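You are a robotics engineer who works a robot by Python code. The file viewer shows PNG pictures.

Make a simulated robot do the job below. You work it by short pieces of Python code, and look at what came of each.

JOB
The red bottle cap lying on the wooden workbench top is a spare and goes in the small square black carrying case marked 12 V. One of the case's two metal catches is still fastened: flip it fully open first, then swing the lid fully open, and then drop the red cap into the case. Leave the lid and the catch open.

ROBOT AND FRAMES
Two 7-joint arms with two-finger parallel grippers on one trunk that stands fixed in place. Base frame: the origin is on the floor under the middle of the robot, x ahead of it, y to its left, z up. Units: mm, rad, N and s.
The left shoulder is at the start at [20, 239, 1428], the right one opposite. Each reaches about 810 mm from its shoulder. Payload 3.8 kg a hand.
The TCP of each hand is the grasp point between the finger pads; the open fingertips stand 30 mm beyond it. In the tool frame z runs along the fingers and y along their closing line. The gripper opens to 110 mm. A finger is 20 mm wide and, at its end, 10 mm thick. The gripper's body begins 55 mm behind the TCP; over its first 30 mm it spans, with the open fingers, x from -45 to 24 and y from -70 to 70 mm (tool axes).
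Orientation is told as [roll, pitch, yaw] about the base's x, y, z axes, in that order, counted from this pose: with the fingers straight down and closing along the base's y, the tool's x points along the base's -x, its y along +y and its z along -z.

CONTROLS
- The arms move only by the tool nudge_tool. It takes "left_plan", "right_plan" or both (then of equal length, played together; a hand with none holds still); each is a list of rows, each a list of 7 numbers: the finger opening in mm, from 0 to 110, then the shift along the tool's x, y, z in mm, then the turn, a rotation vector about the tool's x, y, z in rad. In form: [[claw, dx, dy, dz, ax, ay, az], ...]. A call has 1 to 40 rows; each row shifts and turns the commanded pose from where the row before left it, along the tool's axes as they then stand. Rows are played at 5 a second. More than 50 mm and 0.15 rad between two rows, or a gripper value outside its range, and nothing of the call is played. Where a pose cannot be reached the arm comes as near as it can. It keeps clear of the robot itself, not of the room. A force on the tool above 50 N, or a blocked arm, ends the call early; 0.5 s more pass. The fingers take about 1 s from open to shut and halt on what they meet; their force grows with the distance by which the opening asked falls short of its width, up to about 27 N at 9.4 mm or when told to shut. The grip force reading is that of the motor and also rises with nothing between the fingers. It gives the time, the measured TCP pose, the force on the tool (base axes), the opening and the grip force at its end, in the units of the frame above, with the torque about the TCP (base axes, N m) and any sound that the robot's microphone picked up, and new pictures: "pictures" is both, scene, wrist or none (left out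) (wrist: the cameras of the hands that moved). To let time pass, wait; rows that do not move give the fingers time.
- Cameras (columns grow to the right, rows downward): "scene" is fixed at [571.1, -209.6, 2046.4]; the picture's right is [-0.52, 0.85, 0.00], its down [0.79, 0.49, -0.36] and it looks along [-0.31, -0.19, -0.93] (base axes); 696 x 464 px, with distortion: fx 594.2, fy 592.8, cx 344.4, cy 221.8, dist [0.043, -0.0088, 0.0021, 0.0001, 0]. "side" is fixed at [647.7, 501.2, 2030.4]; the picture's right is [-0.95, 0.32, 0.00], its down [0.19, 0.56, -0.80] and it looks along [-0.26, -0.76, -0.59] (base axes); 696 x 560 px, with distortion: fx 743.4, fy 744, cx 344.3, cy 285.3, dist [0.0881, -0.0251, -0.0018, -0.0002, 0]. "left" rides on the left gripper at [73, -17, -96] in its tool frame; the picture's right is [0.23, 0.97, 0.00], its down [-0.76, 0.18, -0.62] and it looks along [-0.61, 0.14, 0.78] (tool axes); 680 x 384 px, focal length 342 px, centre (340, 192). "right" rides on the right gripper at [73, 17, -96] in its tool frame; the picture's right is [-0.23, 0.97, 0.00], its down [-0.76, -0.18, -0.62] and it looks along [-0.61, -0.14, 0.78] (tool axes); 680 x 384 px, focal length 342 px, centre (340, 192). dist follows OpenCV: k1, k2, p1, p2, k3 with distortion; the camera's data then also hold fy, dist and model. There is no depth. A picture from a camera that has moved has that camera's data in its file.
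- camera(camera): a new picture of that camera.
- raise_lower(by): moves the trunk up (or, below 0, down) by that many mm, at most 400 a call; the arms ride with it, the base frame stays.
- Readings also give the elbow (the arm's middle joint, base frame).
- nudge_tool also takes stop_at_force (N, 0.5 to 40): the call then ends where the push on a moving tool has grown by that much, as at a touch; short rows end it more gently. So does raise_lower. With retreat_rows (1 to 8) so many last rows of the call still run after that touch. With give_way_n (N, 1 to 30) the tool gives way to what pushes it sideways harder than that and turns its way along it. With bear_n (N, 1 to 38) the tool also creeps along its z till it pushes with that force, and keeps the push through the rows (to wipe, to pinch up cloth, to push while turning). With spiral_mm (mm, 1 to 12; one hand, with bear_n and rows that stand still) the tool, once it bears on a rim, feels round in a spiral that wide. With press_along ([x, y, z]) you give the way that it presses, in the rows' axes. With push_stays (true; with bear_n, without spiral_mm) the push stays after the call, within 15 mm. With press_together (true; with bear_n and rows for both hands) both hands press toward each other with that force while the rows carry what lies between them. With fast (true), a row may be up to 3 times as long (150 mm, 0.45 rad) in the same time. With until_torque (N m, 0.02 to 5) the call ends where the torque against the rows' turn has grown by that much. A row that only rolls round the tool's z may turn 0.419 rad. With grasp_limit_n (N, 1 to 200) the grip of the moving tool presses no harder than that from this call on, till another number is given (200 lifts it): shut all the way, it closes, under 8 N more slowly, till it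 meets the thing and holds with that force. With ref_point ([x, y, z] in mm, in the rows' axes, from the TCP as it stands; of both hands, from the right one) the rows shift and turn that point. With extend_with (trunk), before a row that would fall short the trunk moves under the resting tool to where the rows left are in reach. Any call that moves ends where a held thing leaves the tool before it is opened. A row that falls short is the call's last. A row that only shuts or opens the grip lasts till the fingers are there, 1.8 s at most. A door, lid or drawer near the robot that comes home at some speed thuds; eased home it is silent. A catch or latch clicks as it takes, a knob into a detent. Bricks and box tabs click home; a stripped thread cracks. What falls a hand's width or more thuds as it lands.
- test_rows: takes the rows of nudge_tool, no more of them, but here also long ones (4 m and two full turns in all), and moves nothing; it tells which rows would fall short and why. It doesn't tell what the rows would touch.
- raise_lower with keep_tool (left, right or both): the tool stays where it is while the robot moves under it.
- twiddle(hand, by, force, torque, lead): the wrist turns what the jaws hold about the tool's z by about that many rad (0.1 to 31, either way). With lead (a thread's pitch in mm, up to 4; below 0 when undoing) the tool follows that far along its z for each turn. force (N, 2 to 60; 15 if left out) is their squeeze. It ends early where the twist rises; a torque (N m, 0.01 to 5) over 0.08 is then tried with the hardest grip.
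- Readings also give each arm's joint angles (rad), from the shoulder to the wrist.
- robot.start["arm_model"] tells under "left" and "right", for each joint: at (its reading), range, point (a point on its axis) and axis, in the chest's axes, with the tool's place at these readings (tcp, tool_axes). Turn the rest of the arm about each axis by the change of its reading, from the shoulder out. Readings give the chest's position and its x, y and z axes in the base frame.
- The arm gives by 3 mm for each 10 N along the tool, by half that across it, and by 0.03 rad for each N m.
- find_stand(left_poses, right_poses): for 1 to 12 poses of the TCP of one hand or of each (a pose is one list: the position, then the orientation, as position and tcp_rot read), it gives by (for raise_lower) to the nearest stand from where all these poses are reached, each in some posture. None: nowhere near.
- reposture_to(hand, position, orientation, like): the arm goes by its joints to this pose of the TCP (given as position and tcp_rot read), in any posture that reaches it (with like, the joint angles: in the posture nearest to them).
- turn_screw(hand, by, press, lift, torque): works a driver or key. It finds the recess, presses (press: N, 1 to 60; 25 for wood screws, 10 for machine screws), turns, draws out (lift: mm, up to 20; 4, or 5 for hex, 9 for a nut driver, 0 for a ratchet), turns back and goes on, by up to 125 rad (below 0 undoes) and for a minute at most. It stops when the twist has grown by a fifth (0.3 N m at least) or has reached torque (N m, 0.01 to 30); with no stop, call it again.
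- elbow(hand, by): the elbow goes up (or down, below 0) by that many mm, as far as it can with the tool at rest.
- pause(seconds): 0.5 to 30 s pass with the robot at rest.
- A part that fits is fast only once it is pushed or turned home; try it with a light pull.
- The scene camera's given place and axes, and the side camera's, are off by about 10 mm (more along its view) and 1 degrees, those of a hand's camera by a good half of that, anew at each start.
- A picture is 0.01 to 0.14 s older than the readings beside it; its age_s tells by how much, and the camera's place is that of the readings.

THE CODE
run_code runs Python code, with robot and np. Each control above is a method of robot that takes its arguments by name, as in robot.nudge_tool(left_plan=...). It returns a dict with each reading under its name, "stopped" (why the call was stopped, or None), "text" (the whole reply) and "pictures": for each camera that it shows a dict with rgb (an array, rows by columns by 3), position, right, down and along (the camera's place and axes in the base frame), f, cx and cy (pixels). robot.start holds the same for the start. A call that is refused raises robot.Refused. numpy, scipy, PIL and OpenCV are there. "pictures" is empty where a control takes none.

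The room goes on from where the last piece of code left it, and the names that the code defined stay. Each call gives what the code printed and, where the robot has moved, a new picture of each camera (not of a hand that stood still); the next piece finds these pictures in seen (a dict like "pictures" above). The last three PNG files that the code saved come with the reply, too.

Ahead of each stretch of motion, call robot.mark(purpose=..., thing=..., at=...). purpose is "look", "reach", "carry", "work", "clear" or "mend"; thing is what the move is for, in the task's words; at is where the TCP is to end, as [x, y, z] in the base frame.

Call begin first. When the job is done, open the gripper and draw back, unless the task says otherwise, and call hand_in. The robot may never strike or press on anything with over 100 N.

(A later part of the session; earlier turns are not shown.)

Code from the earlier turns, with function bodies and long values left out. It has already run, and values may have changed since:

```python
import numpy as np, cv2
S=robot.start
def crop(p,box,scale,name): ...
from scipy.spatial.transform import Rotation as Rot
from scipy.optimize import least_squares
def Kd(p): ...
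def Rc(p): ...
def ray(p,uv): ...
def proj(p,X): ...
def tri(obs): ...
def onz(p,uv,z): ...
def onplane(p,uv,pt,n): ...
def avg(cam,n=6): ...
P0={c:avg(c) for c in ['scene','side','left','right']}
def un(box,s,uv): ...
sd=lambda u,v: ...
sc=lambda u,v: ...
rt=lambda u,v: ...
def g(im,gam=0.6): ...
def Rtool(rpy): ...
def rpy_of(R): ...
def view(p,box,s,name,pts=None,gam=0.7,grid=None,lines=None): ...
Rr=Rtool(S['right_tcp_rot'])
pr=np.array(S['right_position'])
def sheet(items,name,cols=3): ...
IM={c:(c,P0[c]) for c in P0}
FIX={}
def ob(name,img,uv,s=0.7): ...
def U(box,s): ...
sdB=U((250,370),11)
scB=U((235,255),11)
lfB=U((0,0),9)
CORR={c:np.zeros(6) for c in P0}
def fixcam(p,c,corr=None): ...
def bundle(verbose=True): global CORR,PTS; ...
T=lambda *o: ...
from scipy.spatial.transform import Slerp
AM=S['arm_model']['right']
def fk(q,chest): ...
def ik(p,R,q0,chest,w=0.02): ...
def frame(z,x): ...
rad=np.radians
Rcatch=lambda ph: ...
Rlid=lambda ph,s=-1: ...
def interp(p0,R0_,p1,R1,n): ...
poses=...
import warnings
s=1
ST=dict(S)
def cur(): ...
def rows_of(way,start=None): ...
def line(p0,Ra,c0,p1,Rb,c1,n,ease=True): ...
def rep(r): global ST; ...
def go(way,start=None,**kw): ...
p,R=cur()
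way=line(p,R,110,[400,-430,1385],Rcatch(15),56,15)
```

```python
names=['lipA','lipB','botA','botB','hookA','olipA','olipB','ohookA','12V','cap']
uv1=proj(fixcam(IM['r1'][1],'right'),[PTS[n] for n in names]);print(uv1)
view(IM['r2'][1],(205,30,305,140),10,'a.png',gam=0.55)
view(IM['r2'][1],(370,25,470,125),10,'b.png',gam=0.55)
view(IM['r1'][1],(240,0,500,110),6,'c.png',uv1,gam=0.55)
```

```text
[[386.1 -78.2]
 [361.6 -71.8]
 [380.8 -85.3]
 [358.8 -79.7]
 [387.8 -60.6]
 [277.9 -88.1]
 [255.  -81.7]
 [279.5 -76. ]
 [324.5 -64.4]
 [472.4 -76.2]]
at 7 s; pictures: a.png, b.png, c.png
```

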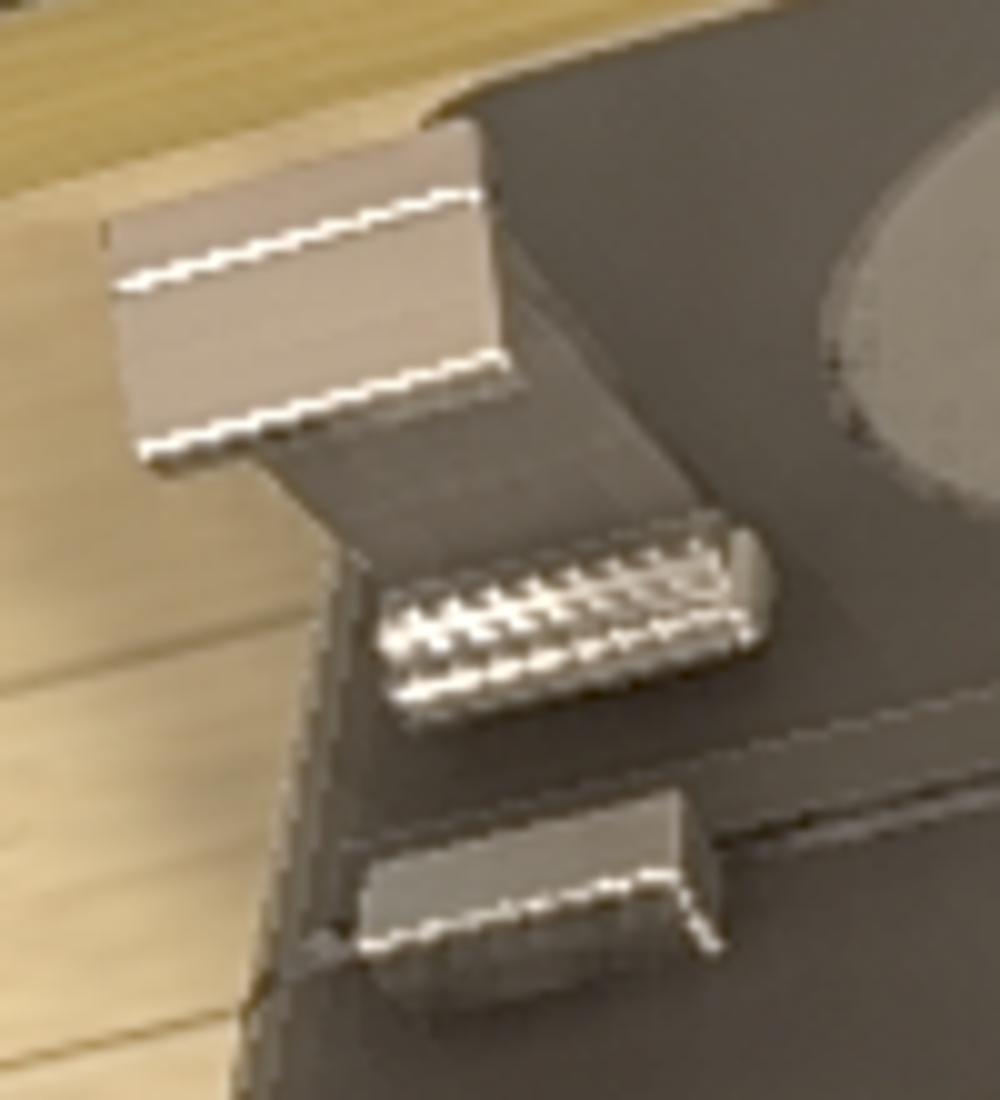

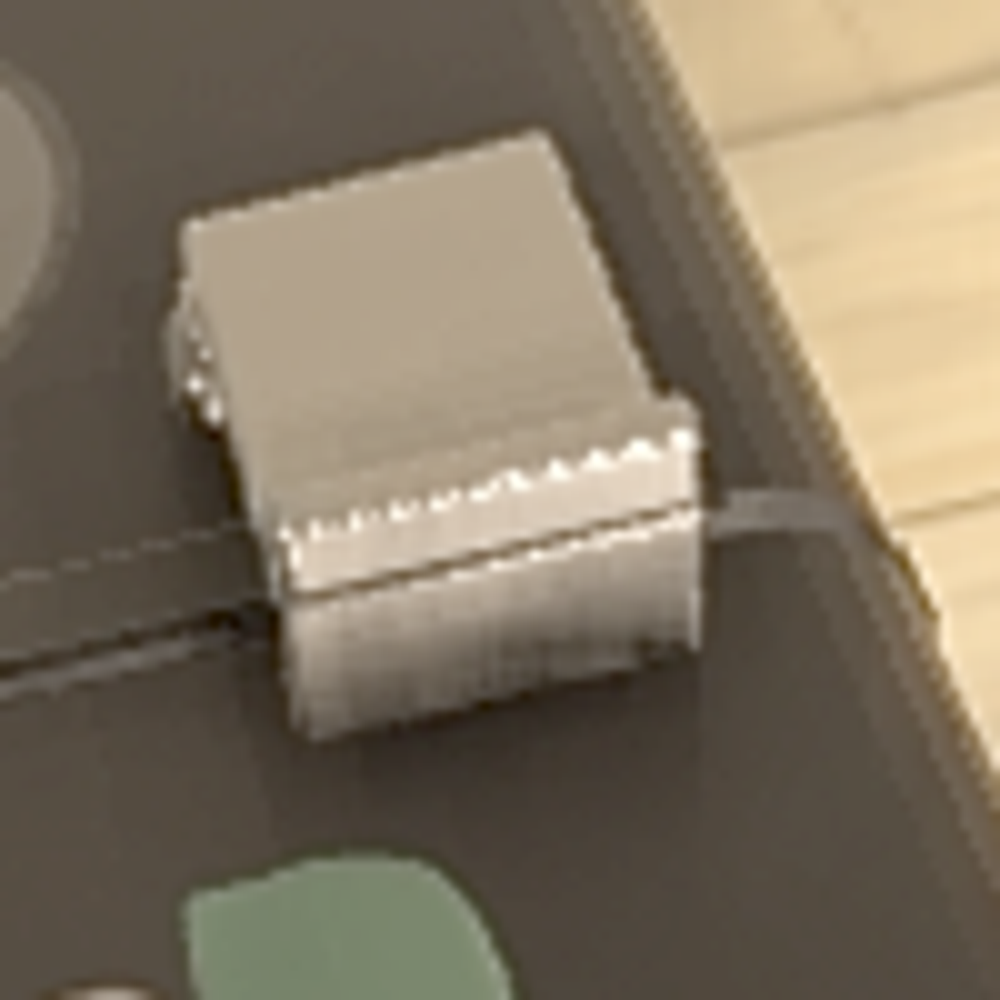

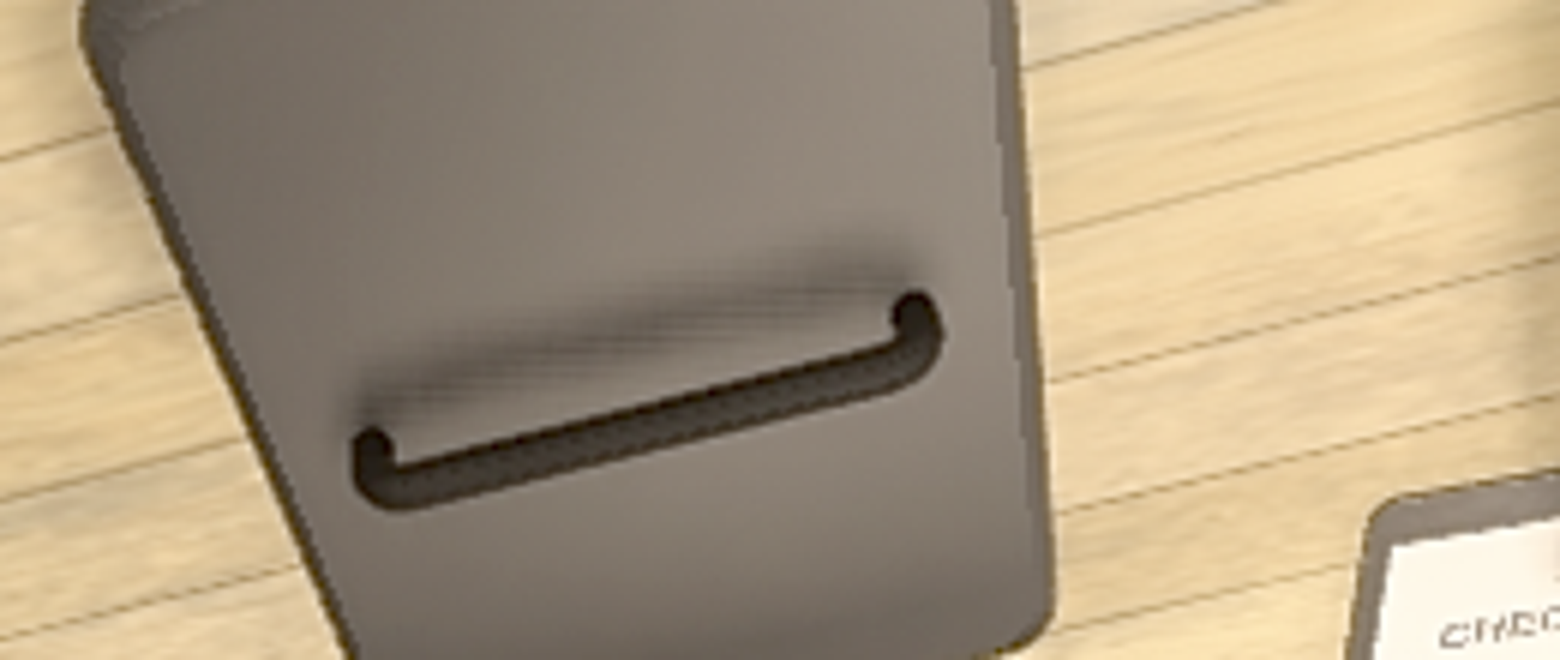

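```python
a10=U((205,30),10);b10=U((370,25),10);r24=U((140,0),4);r16=U((240,0),6)
p2,R2=cur()
ob('lipA','r2',b10(697,432),.5);ob('lipB','r2',b10(277,535),.5);ob('botA','r2',b10(545,128),.5);ob('botB','r2',b10(183,222),.5)
ob('hookA','r2',b10(702,648),.6);ob('olipA','r2',a10(478,117),.5);ob('olipB','r2',a10(102,217),.5);ob('ohookA','r2',a10(508,356),.5)
ob('12V','r2',r24(769,214),.7);ob('one','r2',r24(843,190),1)
ob('hookB','r2',b10(308,742),.6);ob('hookB','left',lfB(42,315),.8);ob('hookB','scene',scB(298,655),1)
ob('ohookB','r2',a10(135,455),.5);ob('ohookB','side',sdB(970,298));ob('ohookB','scene',scB(842,252))
ob('keepA','r2',a10(678,874),.5);ob('keepA','side',sdB(782,165),1)
ob('keepB','r2',a10(358,948),.5);ob('keepB','side',sdB(912,130),1)
ob('hfar','r1',r16(920,352),1.5);ob('hnear','r1',r16(383,483),1.5)
ob('clip','r1',r16(1378,505),1.5);ob('clip','r2',r24(1503,740),1.5)
for n,t,uv in [('q1',(10,-28.05,30),r24(434,584)),('q0',(-10,-28.05,30),r24(503,724)),('q5',(10,28.05,30),r24(995,459))]:
    FIX[n]=p2+R2@np.array(t);ob(n,'r2',uv,0.8)
bundle()
C={i:fixcam(p,c) for i,(c,p) in IM.items()}
```

```text
scene [-11.8  -5.9   0.6] [-1.3  0.2 -0.2]
side [ 5.  -0.   1.3] [ 0.2 -0.1  0. ]
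left [-6.2 -2.   8.3] [-0.4 -0.  -0.3]
right [ 6.7 -1.1  6. ] [-0.4  0.4 -0.1]
12V [ 400.  -476.8  979.1] [0.7 2.2 3.7]
botA [ 462.5 -465.7 1006.7] [0.5 1.4 2.3]
botB [ 439.1 -465.1 1007.9] [0.5 1.8 2.9]
cap [ 579.2 -522.   938.8] [1.  1.6 2.5]
clip [ 605.1 -788.2  916.8] [1.5 3.5 3.9]
gc1 [ 478.1 -967.1  999. ] [2.  5.4 5.3]
gc2 [  85.1 -947.8 1007.4] [4.7 8.  8.2]
hfar [ 453.3 -572.9 1099.8] [1.1 2.  3.1]
hnear [ 345.3 -572.1 1101. ] [1.1 2.  3.5]
hookA [ 462.8 -475.7 1047.8] [0.5 1.2 1.6]
hookB [ 439.2 -473.7 1050.5] [0.5 1.9 2.4]
keepA [ 360.5 -469.3 1045.7] [ 3.9  8.2 10.5]
keepB [ 337.1 -472.4 1041.8] [3.8 5.9 7.6]
lab [ 332.4 -975.5  959.3] [2.  5.4 5.3]
lipA [ 462.8 -461.6 1046.5] [0.4 1.1 1.5]
lipB [ 438.9 -460.6 1048.1] [0.3 1.  1.4]
ohookA [ 360.5 -441.5 1031.6] [0.7 0.9 1.7]
ohookB [ 337.  -441.2 1032.3] [1.3 1.5 2.7]
olipA [ 360.1 -435.  1016.5] [1.1 1.6 3.3]
olipB [ 336.  -434.6 1017. ] [1.3 1.4 2.9]
one [ 414.9 -475.3  980. ] [0.7 2.1 3.6]
paper1 [  280.4 -1092.8  1051.8] [3.1 8.2 7. ]
paper2 [ 279.3 -995.3 1048.8] [2.8 6.6 6.2]
vball [ -82.5 -400.3  910.3] [3.7 3.2 5.3]
vball2 [ 132.1 -436.9  998.9] [3.4 4.3 6.1]
  resid r1 right [-1.3 -2.2]
  resid r5 right [-0.9 -1.7]
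  resid r4 right [-1.  -1.3]
  resid lt2 scene [1.6 0.6]
  resid clip r1 [1.  1.7]
  resid q1 r2 [2.6 1.8]
  resid q0 r2 [3.1 5.3]
  resid q5 r2 [0.8 3.4]
at 7 s; pictures: none, as the robot has not moved
```

```python
tp=np.array([[x,y,30] for y in(-28.05,28.05) for x in (-10,10)])
uv=proj(C['r2'],p2+tp@R2.T)
tp0=np.array([[x,y,30] for y in(-54.9,54.9) for x in (-10,10)])
uv0=proj(C['right'],pr+tp0@Rr.T)
sheet([(IM['r2'][1],250,165,30,uv),(IM['r2'][1],400,135,30,uv),(P0['right'],190,180,30,uv0),(P0['right'],475,120,30,uv0)],'a.png',2)
tp=np.array([[x,y,30] for y in(-38,-28,28,38) for x in (-10,10)])
view(IM['sd2'][1],(260,330,350,440),10,'b.png',proj(C['sd2'],p2+tp@R2.T))
for nm,uv_,y in [('q1',r24(434,584),-28.05),('q0',r24(503,724),-28.05),('q5',r24(995,459),28.05)]:
    print(nm,R2.T@(onplane(C['r2'],uv_,p2+R2@[0,y,0],R2[:,1])-p2),R2.T@(onplane(C['r2'],uv_,p2+R2@[0,0,30],R2[:,2])-p2))
print(IM['r2'][1]['position'],R2.T@(IM['r2'][1]['position']-p2),Rr.T@(P0['right']['position']-pr))
print(Rc(IM['r2'][1])@R2*1000,Rc(P0['right'])@Rr*1000)
```

```text
q1 [ 11.8 -28.1  28.5] [ 11.  -28.7  30. ]
q0 [ -6.5 -28.1  29.3] [ -7.  -28.3  30. ]
q5 [10.2 28.1 32.5] [11.4 28.  30. ]
[ 417.5 -333.2 1217.8] [ 75.   18.  -94.5] [ 73.3  18.7 -94.9]
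[[-228.1  973.6   -1. ]
 [-761.  -178.9 -623.6]
 [-607.3 -141.5  781.7]] [[-226.8  973.9   -1.1]
 [-760.4 -177.8 -624.6]
 [-608.5 -140.8  781. ]]
at 7 s; pictures: a.png, b.png
```

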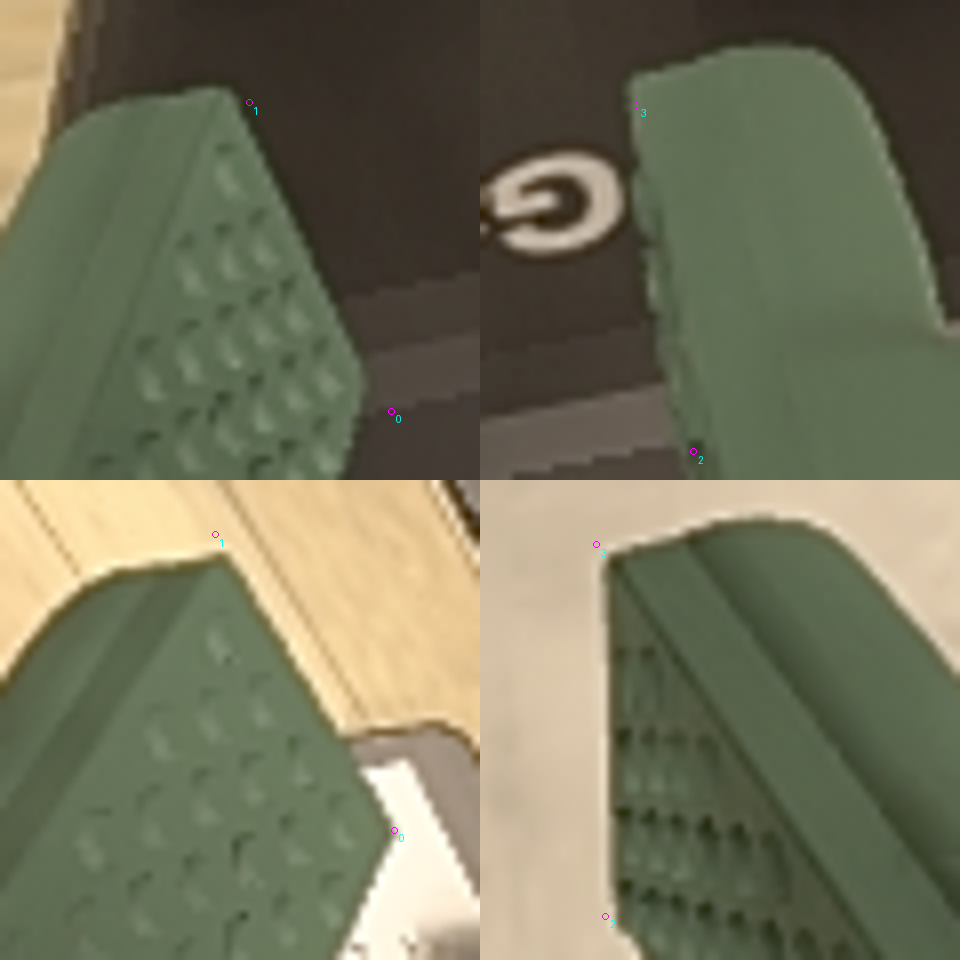

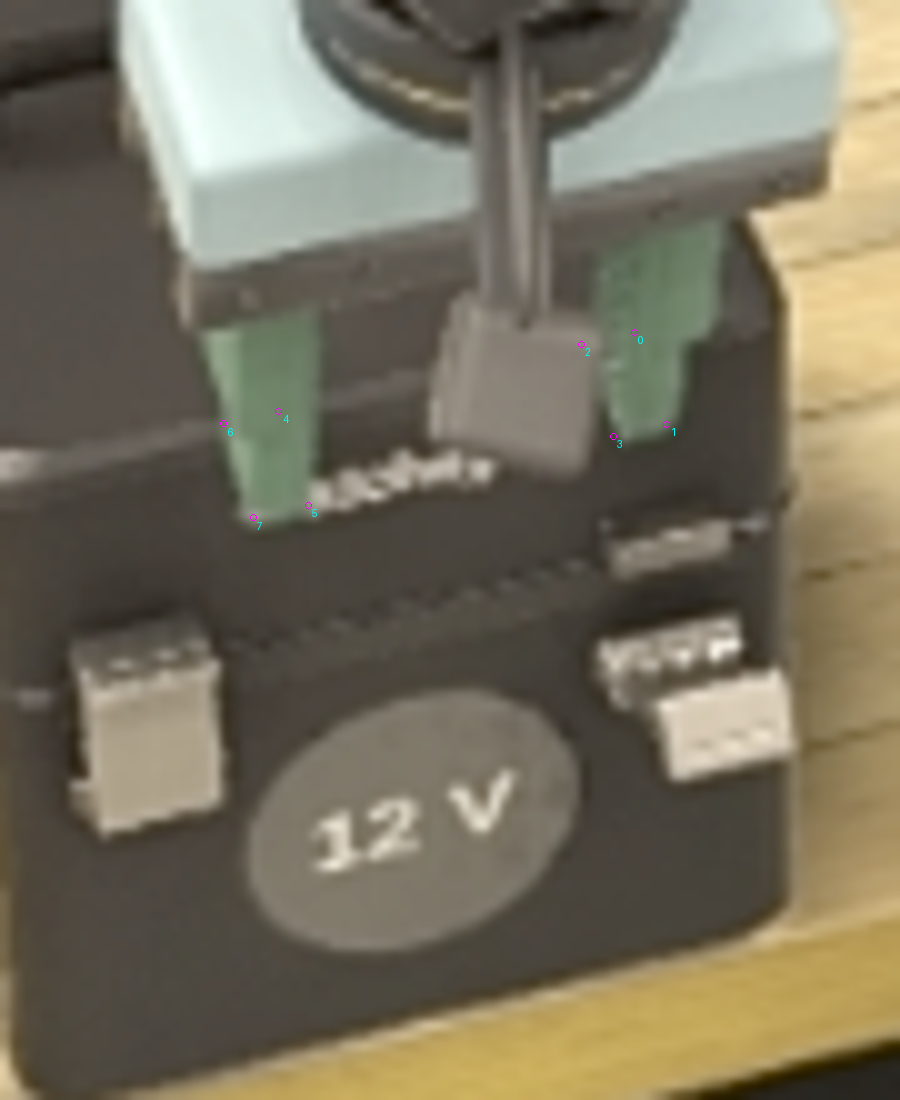

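```python
MR=np.array([[-.2275,.9738,0],[-.7607,-.1778,-.6242],[-.6079,-.1420,.7812]]);u_,_,v_=np.linalg.svd(MR);MR=u_@v_
def toolpose(p):
    R=Rc(p).T@MR; return np.array(p['position'])-R@np.array([73.2,17.2,-95.7]),R
pa,Ra=toolpose(P0['right']);pb,Rb=toolpose(IM['r2'][1]);print(pa-pr,pb-p2,toolpose(IM['r1'][1])[0]-[399.5,-429.4,1385.3])
for n,t in [('r1',(10,-55,30)),('r0',(-10,-55,30)),('r5',(10,55,30)),('r4',(-10,55,30))]: FIX[n]=pa+Ra@np.array(t)
for n,t in [('q1',(10,-28,30)),('q0',(-10,-28,30)),('q5',(10,28,30))]: FIX[n]=pb+Rb@np.array(t)
bundle()
C={i:fixcam(p,c) for i,(c,p) in IM.items()}
xA=PTS['olipA'][0];xB=PTS['lipB'][0]
print('open catch, +x side profile')
for nm,uv,x in [('lip bottom',a10(478,117),xA),('lip/hook line',a10(485,193),xA),('hook end top',a10(508,356),xA),('hook end under',a10(525,392),xA),('hinge centre',a10(752,580),xA+1.5),('keeper bottom outer',a10(678,790),xA-1),('keeper top outer',a10(678,874),xA-1),('keeper top root',a10(722,950),xA-1),('keeper bottom root',a10(718,855),xA-1)]:
    print(' ',nm,onplane(C['r2'],uv,[x,0,0],[1,0,0]))
print('keeper on face',onplane(C['r2'],a10(722,950),[0,-477,0],[0,1,0]),onplane(C['r2'],a10(718,855),[0,-477,0],[0,1,0]))
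print('hinge on y-473',onplane(C['r2'],a10(752,580),[0,-473,0],[0,1,0]),onplane(C['r2'],b10(180,345),[0,-473,0],[0,1,0]))
print('seam',onplane(C['r2'],r24(800,395),[0,-477,0],[0,1,0]),'band',onplane(C['r2'],r24(800,358),[0,-477,0],[0,1,0]))
print('lid top bevel',onplane(C['r2'],r24(800,655),[0,-478,0],[0,1,0]),onplane(C['r2'],r24(800,680),[0,-481,0],[0,1,0]))
```

```text
[-0.   1.6 -0.8] [ 0.8  1.4 -1.7] [-0.6 -2.  -0.4]
scene [-10.6  -7.6   0.4] [-1.1  0.2 -0.3]
side [ 5.9 -2.   0.3] [ 0.3 -0.  -0.1]
left [-6.3 -2.2  8.3] [-0.3 -0.1 -0.3]
right [ 8.3 -3.   6.2] [-0.1  0.5 -0.1]
12V [ 401.1 -477.1  978.2] [0.7 2.2 3.8]
botA [ 463.6 -465.9 1006. ] [0.5 1.4 2.2]
botB [ 440.2 -465.2 1007.3] [0.4 1.8 2.9]
cap [ 580.8 -522.2  938.3] [0.9 1.5 2.4]
clip [ 606.2 -789.4  916.2] [1.5 3.4 3.9]
gc1 [ 479.  -968.2  998. ] [1.9 5.4 5.3]
gc2 [  85.2 -948.9 1004.6] [4.6 8.  8.3]
hfar [ 454.  -572.9 1099.7] [1.1 2.  3.2]
hnear [ 346.  -571.8 1100.9] [1.2 2.1 3.6]
hookA [ 463.9 -475.5 1047.3] [0.4 1.2 1.5]
hookB [ 440.4 -473.8 1049.6] [0.4 1.9 2.4]
keepA [ 361.6 -469.5 1044.6] [ 4.   8.3 10.5]
keepB [ 337.9 -473.  1040.2] [3.8 5.9 7.5]
lab [ 333.  -976.9  957.4] [1.8 5.4 5.3]
lipA [ 463.9 -461.4 1046.1] [0.4 1.1 1.5]
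lipB [ 440.1 -460.3 1047.6] [0.3 0.9 1.4]
ohookA [ 361.7 -441.4 1030.8] [0.6 0.9 1.6]
ohookB [ 338.1 -441.4 1031.1] [1.3 1.5 2.7]
olipA [ 361.3 -435.1 1015.5] [1.1 1.6 3.2]
olipB [ 337.1 -434.8 1015.9] [1.3 1.4 2.9]
one [ 416.  -475.4  979.4] [0.7 2.1 3.6]
paper1 [  280.5 -1094.7  1049.4] [3.  8.2 7. ]
paper2 [ 279.5 -996.7 1046.7] [2.7 6.6 6.2]
vball [ -81.8 -400.1  907.6] [3.7 3.2 5.3]
vball2 [ 132.9 -436.8  997.2] [3.3 4.3 6.1]
  resid hnear right [-1.2  1.8]
  resid clip right [-0.7 -1.5]
  resid clip r1 [1.6 1. ]
  resid q0 r2 [1.1 2.7]
open catch, +x side profile
  lip bottom [ 361.3 -435.1 1015.5]
  lip/hook line [ 361.3 -437.1 1020.4]
  hook end top [ 361.3 -442.1 1029.6]
  hook end under [ 361.3 -444.5 1029.7]
  hinge centre [ 362.8 -474.7 1008.4]
  keeper bottom outer [ 360.3 -471.1 1034.2]
  keeper top outer [ 360.3 -472.2 1041.2]
  keeper top root [ 360.3 -479.5 1040.4]
  keeper bottom root [ 360.3 -477.9 1033. ]
keeper on face [ 361.5 -477.  1043.5] [ 360.7 -477.  1034.1]
hinge on y-473 [ 363.6 -473.  1011. ] [ 438.8 -473.  1008.7]
seam [ 403.8 -477.  1032.1] band [ 404.4 -477.  1022.7]
lid top bevel [ 400.1 -478.  1086.3] [ 399.3 -481.  1088.1]
at 7 s; pictures: none, as the robot has not moved
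```

```python
def spline(keys,n,ease=True):
    """keys: (p,R,claw); smooth path through them"""
    from scipy.interpolate import PchipInterpolator as PC
    from scipy.spatial.transform import RotationSpline
    ps=np.array([k[0] for k in keys],float);Rs=Rot.from_matrix([k[1] for k in keys])
    d=[0]+[np.hypot(np.linalg.norm(ps[i+1]-ps[i]),250*(Rs[i].inv()*Rs[i+1]).magnitude())+1e-3 for i in range(len(keys)-1)]
    s=np.cumsum(d);s/=s[-1]
    f=PC(s,ps);sl=Slerp(s,Rs);c=PC(s,[k[2] for k in keys]);out=[]
    for k in range(1,n+1):
        t=k/n
        if ease: t=0.4*t+0.6*(3*t*t-2*t**3)
        t=min(t,1.)
        out.append((f(t),sl(t).as_matrix(),float(np.clip(c(t),0,110))))
    return out
HC=np.array([452,-473.3,1009.7])
G0=np.array([452,-460.4,1061.2])
def arc(a,p0=G0,R0_=Rcatch(4),H=HC):
    Q=Rot.from_rotvec([-rad(a),0,0]).as_matrix();return H+Q@(p0-H),Q@R0_
p,R=cur()
way=spline([(p,R,56),([450,-452,1100],Rcatch(6),46),(G0,Rcatch(4),44)],10)
print(robot.test_rows(right_plan=rows_of(way+[(*arc(a),24) for a in range(7,72,7)]))['text'])
robot.mark(purpose='reach',thing='fastened metal catch of the 12 V case',at=[float(a) for a in G0])
go(way,stop_at_force=None) if False else go(way)
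IM['r3']=('right',avg('right',5));IM['sd3']=('side',avg('side',4))
view(IM['r3'][1],(170,20,490,260),4,'a.png',proj(fixcam(IM['r3'][1],'right'),[PTS[n] for n in ['lipA','lipB','botA','botB','hookA','hookB']]))
view(IM['sd3'][1],(240,350,330,440),10,'b.png')
```

```text
right hand would fall short: row 20 (row 20: joint 1, 2 at its end (1 is at the shoulder); short by 4.0 mm and 0.07 rad; another posture of the arm reaches the last pose; with extend_with the robot looks for a place from which the rows are in reach)
stopped None t 9.8
  right_position [450.6, -460.8, 1059.3]
  right_tcp_rot [-0.005, -0.066, -1.568]
  right_wrist_force [0.7, -0.6, 0.0]
  right_torque [-0.02, -0.02, -0.03]
  right_width 44.0
  right_gripper_force 0.0
  right_joint angles [-0.648, 2.255, 0.33, 1.555, -1.059, 1.218, -1.34]
  right_elbow [169.4, -482.0, 1340.5]
  chest position [-0.4, -0.2, 1189.4]
  right joints allow a turn about the tool's z of: [4.538, -1.745]
at 10 s; pictures: scene, right, side, a.png, b.png
```

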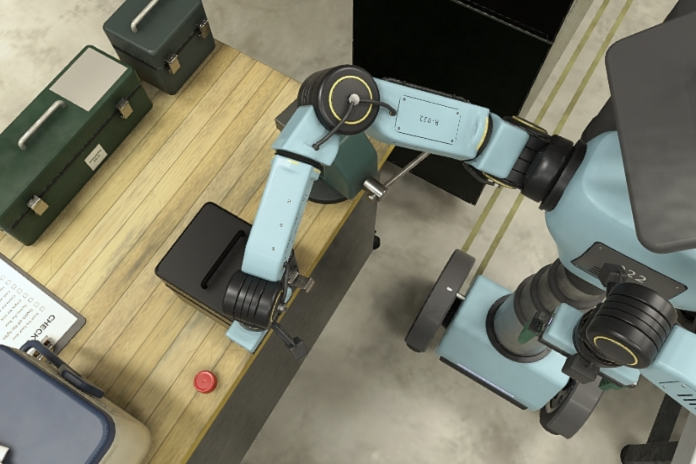

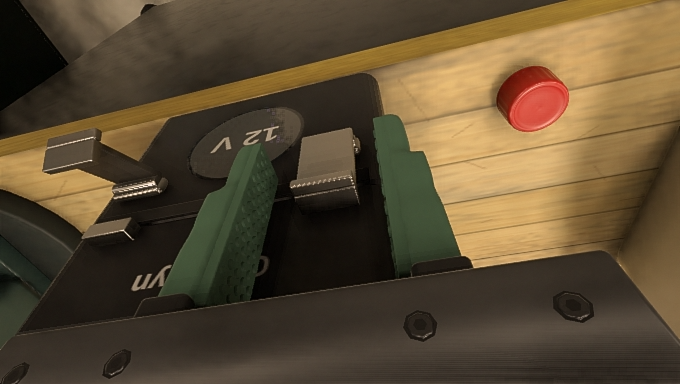

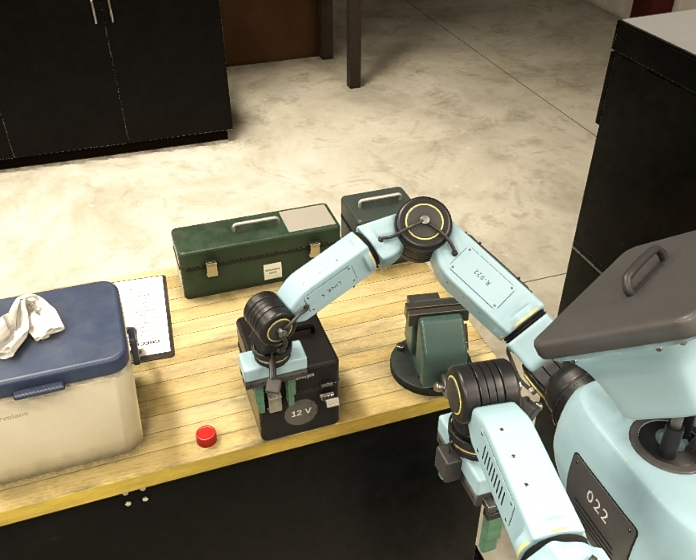

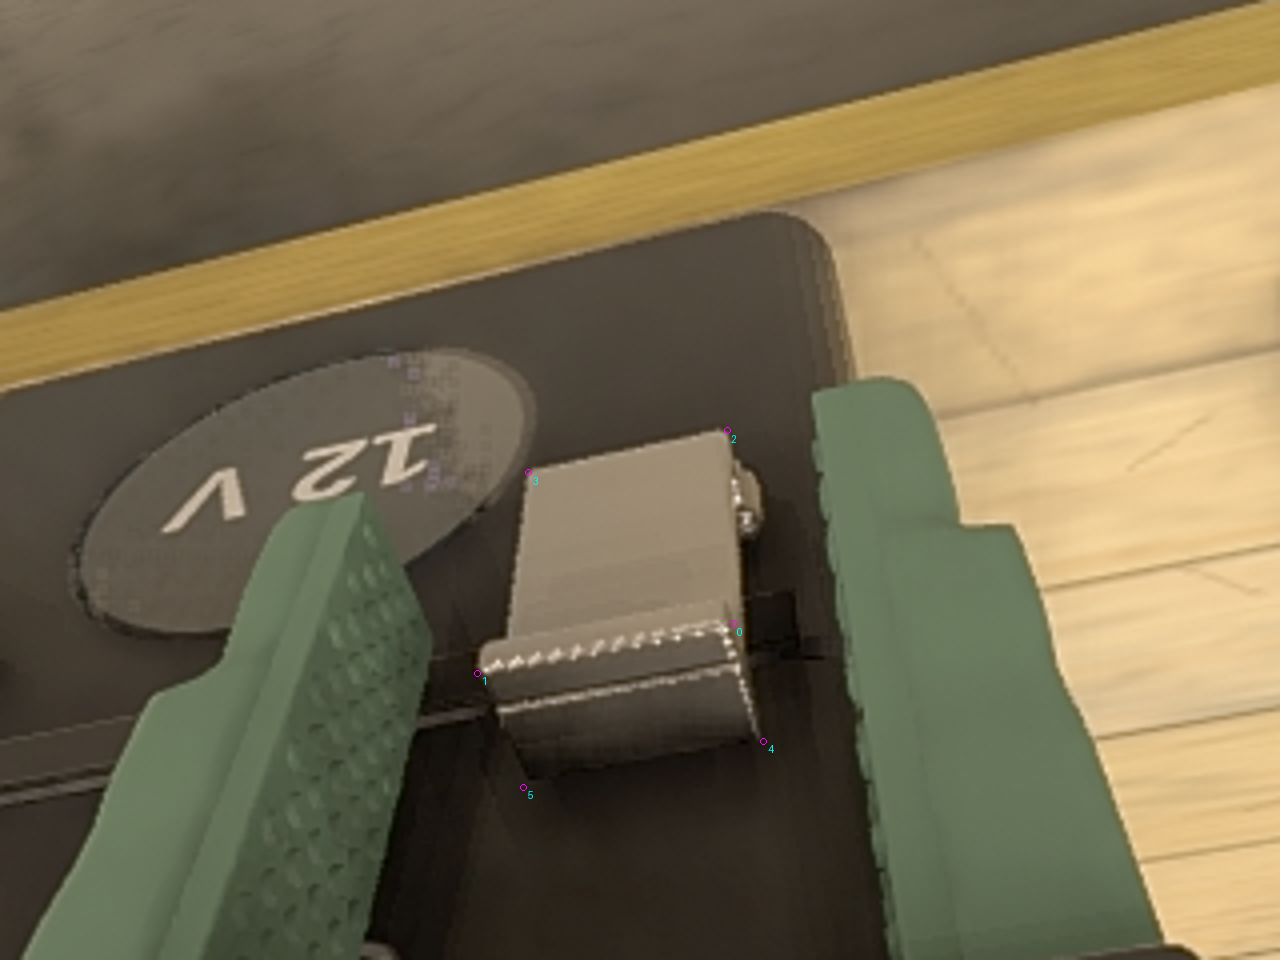

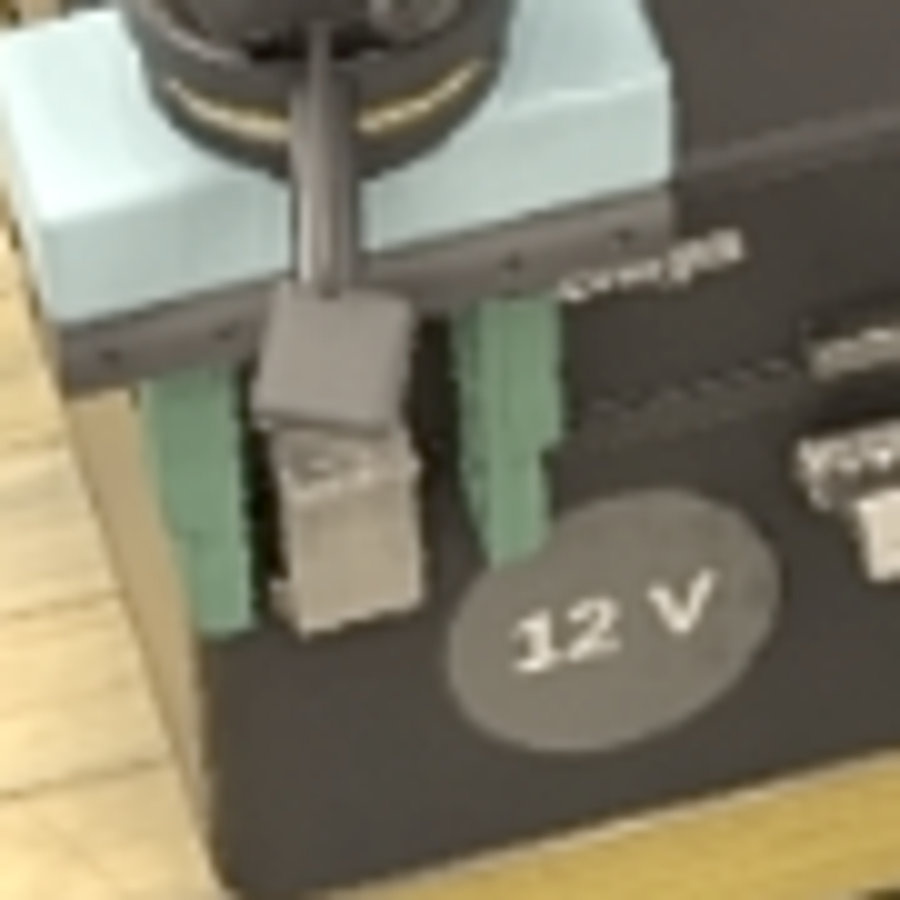

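```python
r34=U((170,20),4)
view(IM['r3'][1],(30,110,190,260),7,'a.png',gam=0.55)
view(IM['r3'][1],(485,55,585,145),8,'b.png')
ob('lipA','r3',r34(731,621),.6);ob('lipB','r3',r34(479,668),.6);ob('botA','r3',r34(728,430),.5);ob('botB','r3',r34(529,472),.5);ob('hookA','r3',r34(760,738),.7);ob('hookB','r3',r34(527,780),.8)
pc,Rc3=toolpose(IM['r3'][1])
for n,t,uv in [('s1',(10,-22,30),r34(363,491)),('s0',(-10,-22,30),r34(433,638)),('s5',(10,22,30),r34(812,394))]:
    FIX[n]=pc+Rc3@np.array(t);ob(n,'r3',uv,0.8)
bundle(False)
print(CORR['right'],pc,cur()[0])
for n in ['lipA','lipB','botA','botB','hookA','hookB']: print(n,PTS[n],Rc3.T@(PTS[n]-pc))
```

```text
[ 8.4 -2.9  6.3 -0.   0.   0. ] [ 452.  -459.1 1057.6] [ 450.6 -460.8 1059.3]
lipA [ 463.8 -461.5 1045.6] [-1.6 11.9 12. ]
lipB [ 440.1 -460.8 1046.6] [ -0.9 -11.8  11.1]
botA [ 463.6 -466.3 1005.1] [-3.8 11.9 52.8]
botB [ 440.1 -465.5 1006.6] [ -3.  -11.7  51.3]
hookA [ 463.7 -475.5 1046.8] [-15.7  11.7  11.7]
hookB [ 440.4 -474.7 1048.1] [-14.9 -11.5  10.6]
at 10 s; pictures: a.png, b.png
```

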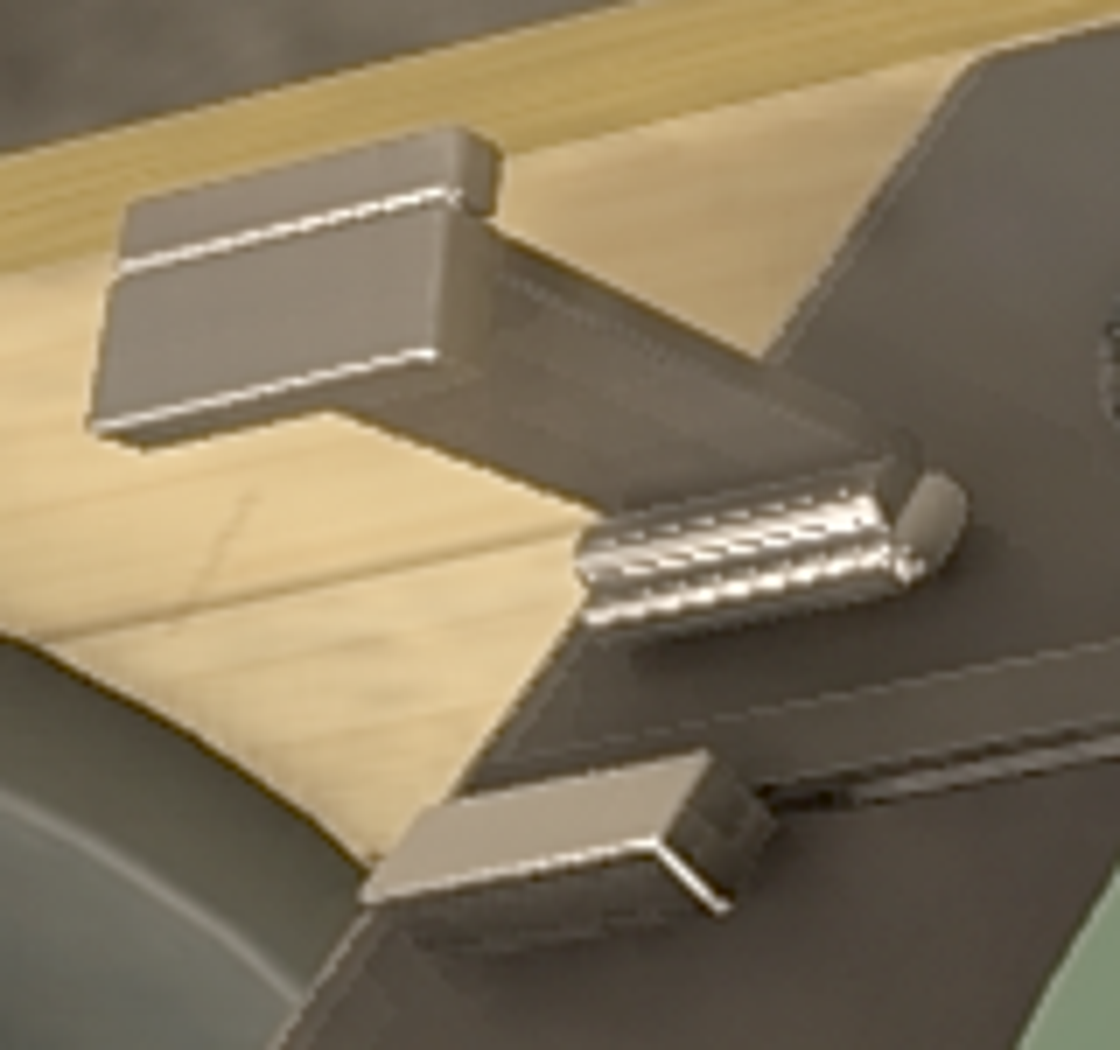

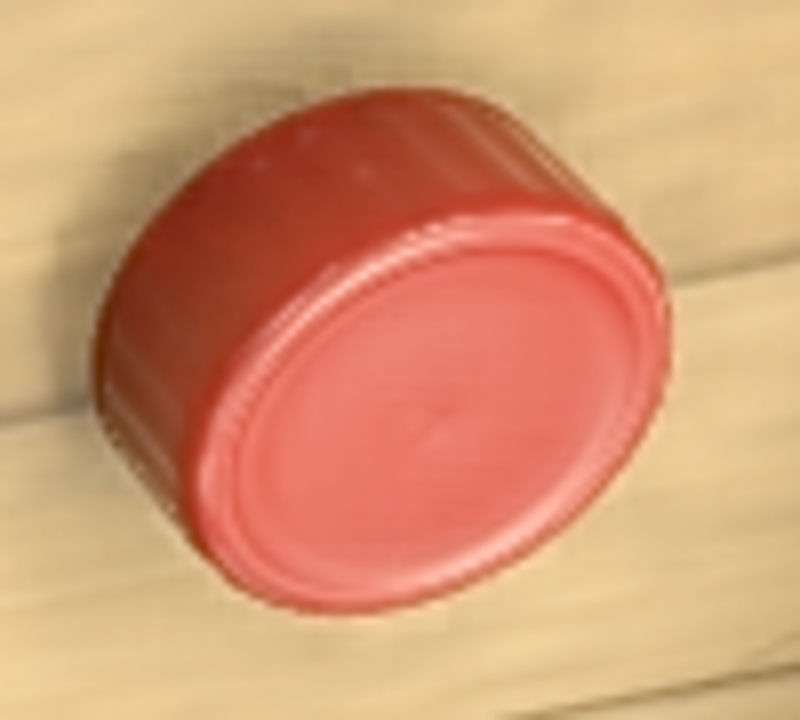

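```python
a7=U((30,110),7);b8=U((485,55),8)
ob('olipA','r3',a7(460,124),.6);ob('olipB','r3',a7(125,206),.6);ob('ohookA','r3',a7(436,355),.5);ob('ohookB','r3',a7(86,430),.6)
ob('keepA','r3',a7(657,840),.5);ob('keepB','r3',a7(360,897),.5)
ob('keepAb','r3',a7(706,750),.5);ob('keepAb','r2',a10(678,790),.5)
ob('keepAr','r3',a7(728,912),.6);ob('keepAr','r2',a10(722,950),.6)
ob('hingeA','r3',a7(932,522),.6);ob('hingeA','r2',a10(750,580),.8)
ob('cap','r3',b8(436,422),.6)
bundle(False)
C={i:fixcam(p,c) for i,(c,p) in IM.items()}
for n in ['lipA','lipB','botA','botB','hookA','hookB','olipA','olipB','ohookA','ohookB','keepA','keepB','keepAb','keepAr','hingeA','cap']: print(n,PTS[n])
robot.mark(purpose='work',thing='fastened metal catch of the 12 V case',at=[float(a) for a in arc(63)[0]])
r=robot.nudge_tool(right_plan=[[0,0,0,0,0,0,0]],grasp_limit_n=12);rep(r)
```

```text
lipA [ 463.8 -461.3 1045.8]
lipB [ 440.1 -460.7 1046.8]
botA [ 463.6 -466.2 1005.3]
botB [ 440.1 -465.4 1006.8]
hookA [ 463.7 -475.3 1047. ]
hookB [ 440.5 -474.6 1048.2]
olipA [ 362.2 -433.6 1018.8]
olipB [ 337.9 -434.  1018.1]
ohookA [ 361.6 -441.5 1031. ]
ohookB [ 338.1 -441.4 1031.3]
keepA [ 361.  -470.6 1042.9]
keepB [ 339.1 -471.1 1042.6]
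keepAb [ 360.7 -470.4 1035.3]
keepAr [ 361.4 -477.3 1043.2]
hingeA [ 362.6 -474.8 1008.4]
cap [ 580.8 -521.9  936.8]
stopped None t 11.4
  right_position [450.6, -460.9, 1059.4]
  right_tcp_rot [-0.003, -0.066, -1.568]
  right_wrist_force [-0.3, -0.3, -0.2]
  right_torque [0.01, 0.02, -0.05]
  right_width 23.9
  right_gripper_force 10.7
  right_joint angles [-0.648, 2.255, 0.33, 1.555, -1.059, 1.218, -1.34]
  right_elbow [169.4, -482.0, 1340.5]
  chest position [-0.4, -0.3, 1189.4]
  right joints allow a turn about the tool's z of: [4.538, -1.745]
at 11 s; pictures: scene, right, side
```

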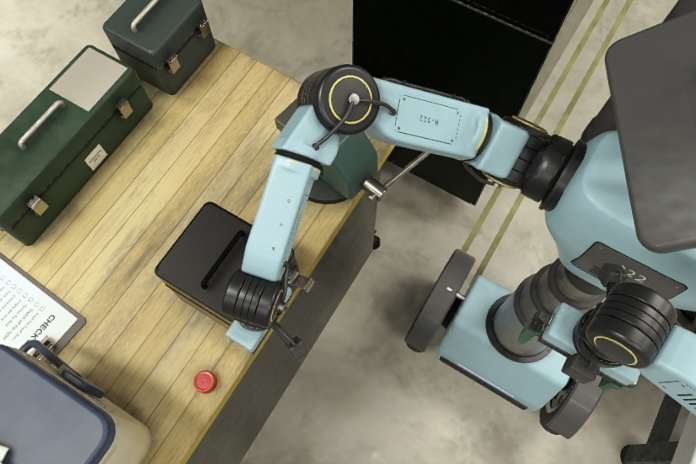

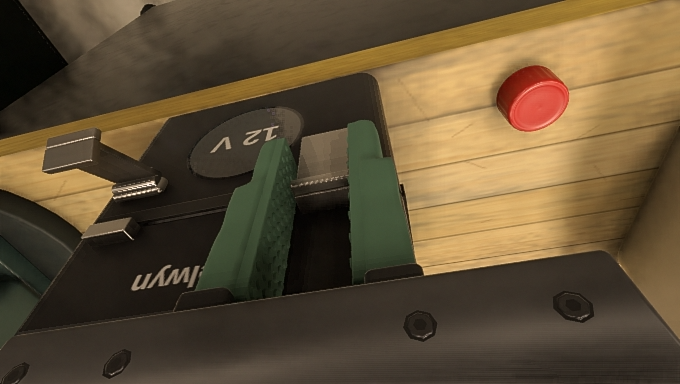

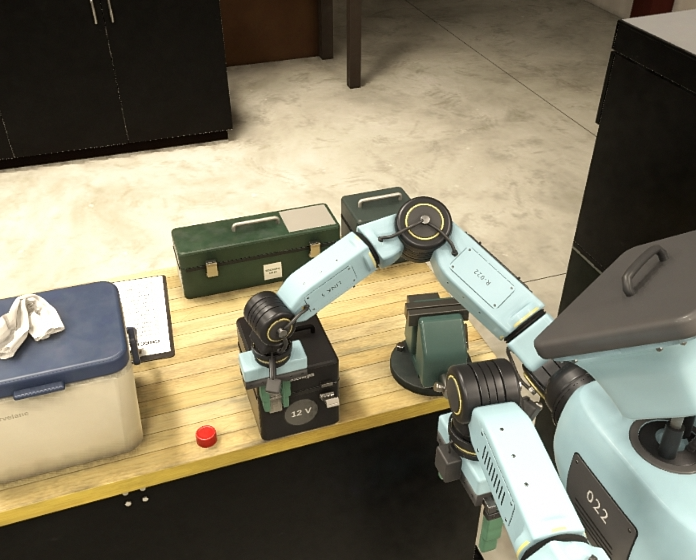

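```python
HC=np.array([452,-474.0,1008.8]);GP,GR=pc.copy(),Rc3.copy()
carc=lambda a:arc(a,GP,GR,HC)
way=[(*carc(a),0) for a in (3,7,12,18,24)]
r=go(way,start=(GP,GR),stop_at_force=9)
q=avg('right',3);IM['r4']=('right',q)
view(q,(20,20,600,300),2,'a.png',proj(fixcam(q,'right'),[PTS[n] for n in ['olipA','olipB','ohookA','ohookB','keepA','keepB','12V','cap']]))
```

```text
stopped None t 12.9
  right_position [451.8, -443.1, 1049.4]
  right_tcp_rot [-0.002, -0.491, -1.571]
  right_wrist_force [2.0, -1.8, 0.1]
  right_torque [-0.04, -0.05, -0.01]
  right_width 23.9
  right_gripper_force 10.9
  right_joint angles [-0.719, 2.407, 0.375, 1.735, -1.429, 1.293, -0.93]
  right_elbow [200.7, -445.8, 1356.3]
  chest position [0.4, 0.4, 1188.7]
  right joints allow a turn about the tool's z of: [3.84, -1.92]
at 13 s; pictures: scene, right, side, a.png
```

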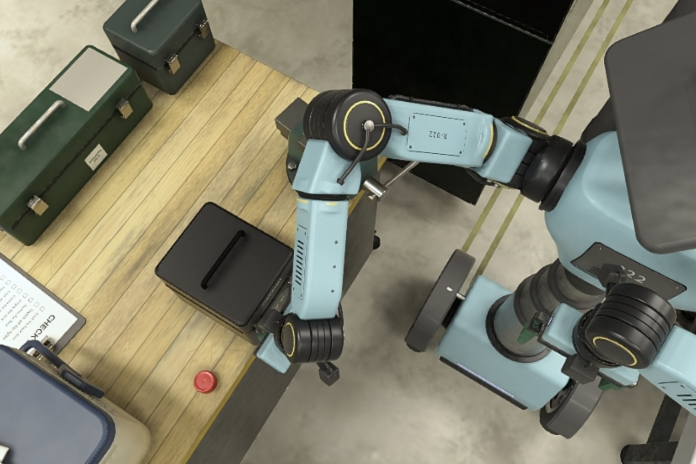

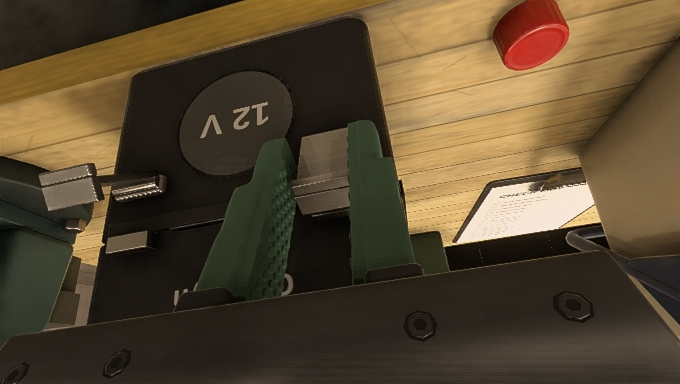

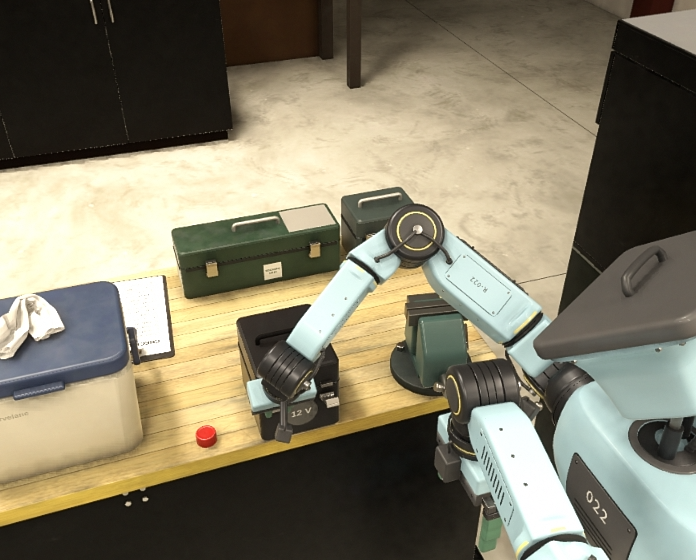

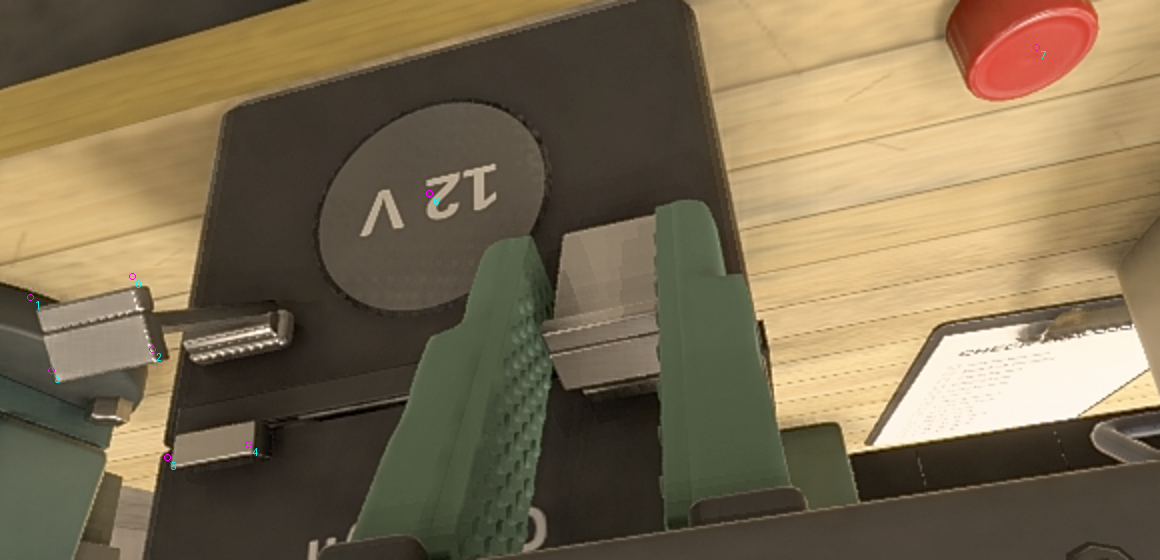

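```python
way=[(*carc(a),0) for a in (30,37,44,50,55,59,62,65)]
print(robot.test_rows(right_plan=rows_of(way,carc(24)))['text'])
r=go(way,start=carc(24),stop_at_force=5)
q=avg('right',3);IM['r5']=('right',q)
view(q,(20,20,600,300),2,'a.png',proj(fixcam(q,'right'),[PTS[n] for n in ['olipA','olipB','ohookA','ohookB','keepA','keepB','12V','cap']]))
view(avg('side',3),(230,350,350,450),8,'b.png')
```

```text
every row is in reach
stopped stopped in row 8 (right hand): the force on the tool changed by as much as was asked; the commanded pose now lies on the row's line, as far along as the tool got t 15.1
  right_position [451.3, -425.6, 1025.8]
  right_tcp_rot [0.002, -1.089, -1.571]
  right_wrist_force [0.4, -0.9, 1.3]
  right_torque [-0.12, 0.0, -0.01]
  right_width 23.8
  right_gripper_force 10.8
  right_joint angles [-1.052, 2.56, 0.541, 1.775, -1.845, 1.73, -0.543]
  right_elbow [272.2, -402.8, 1303.8]
  chest position [-0.1, 0.4, 1190.2]
  right joints allow a turn about the tool's z of: [3.491, -2.443]
  stopped in row 8 (right hand): the force on the tool changed by as much as was asked; the commanded pose now lies on the row's line, as far along as the tool got
at 15 s; pictures: scene, right, side, a.png, b.png
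```

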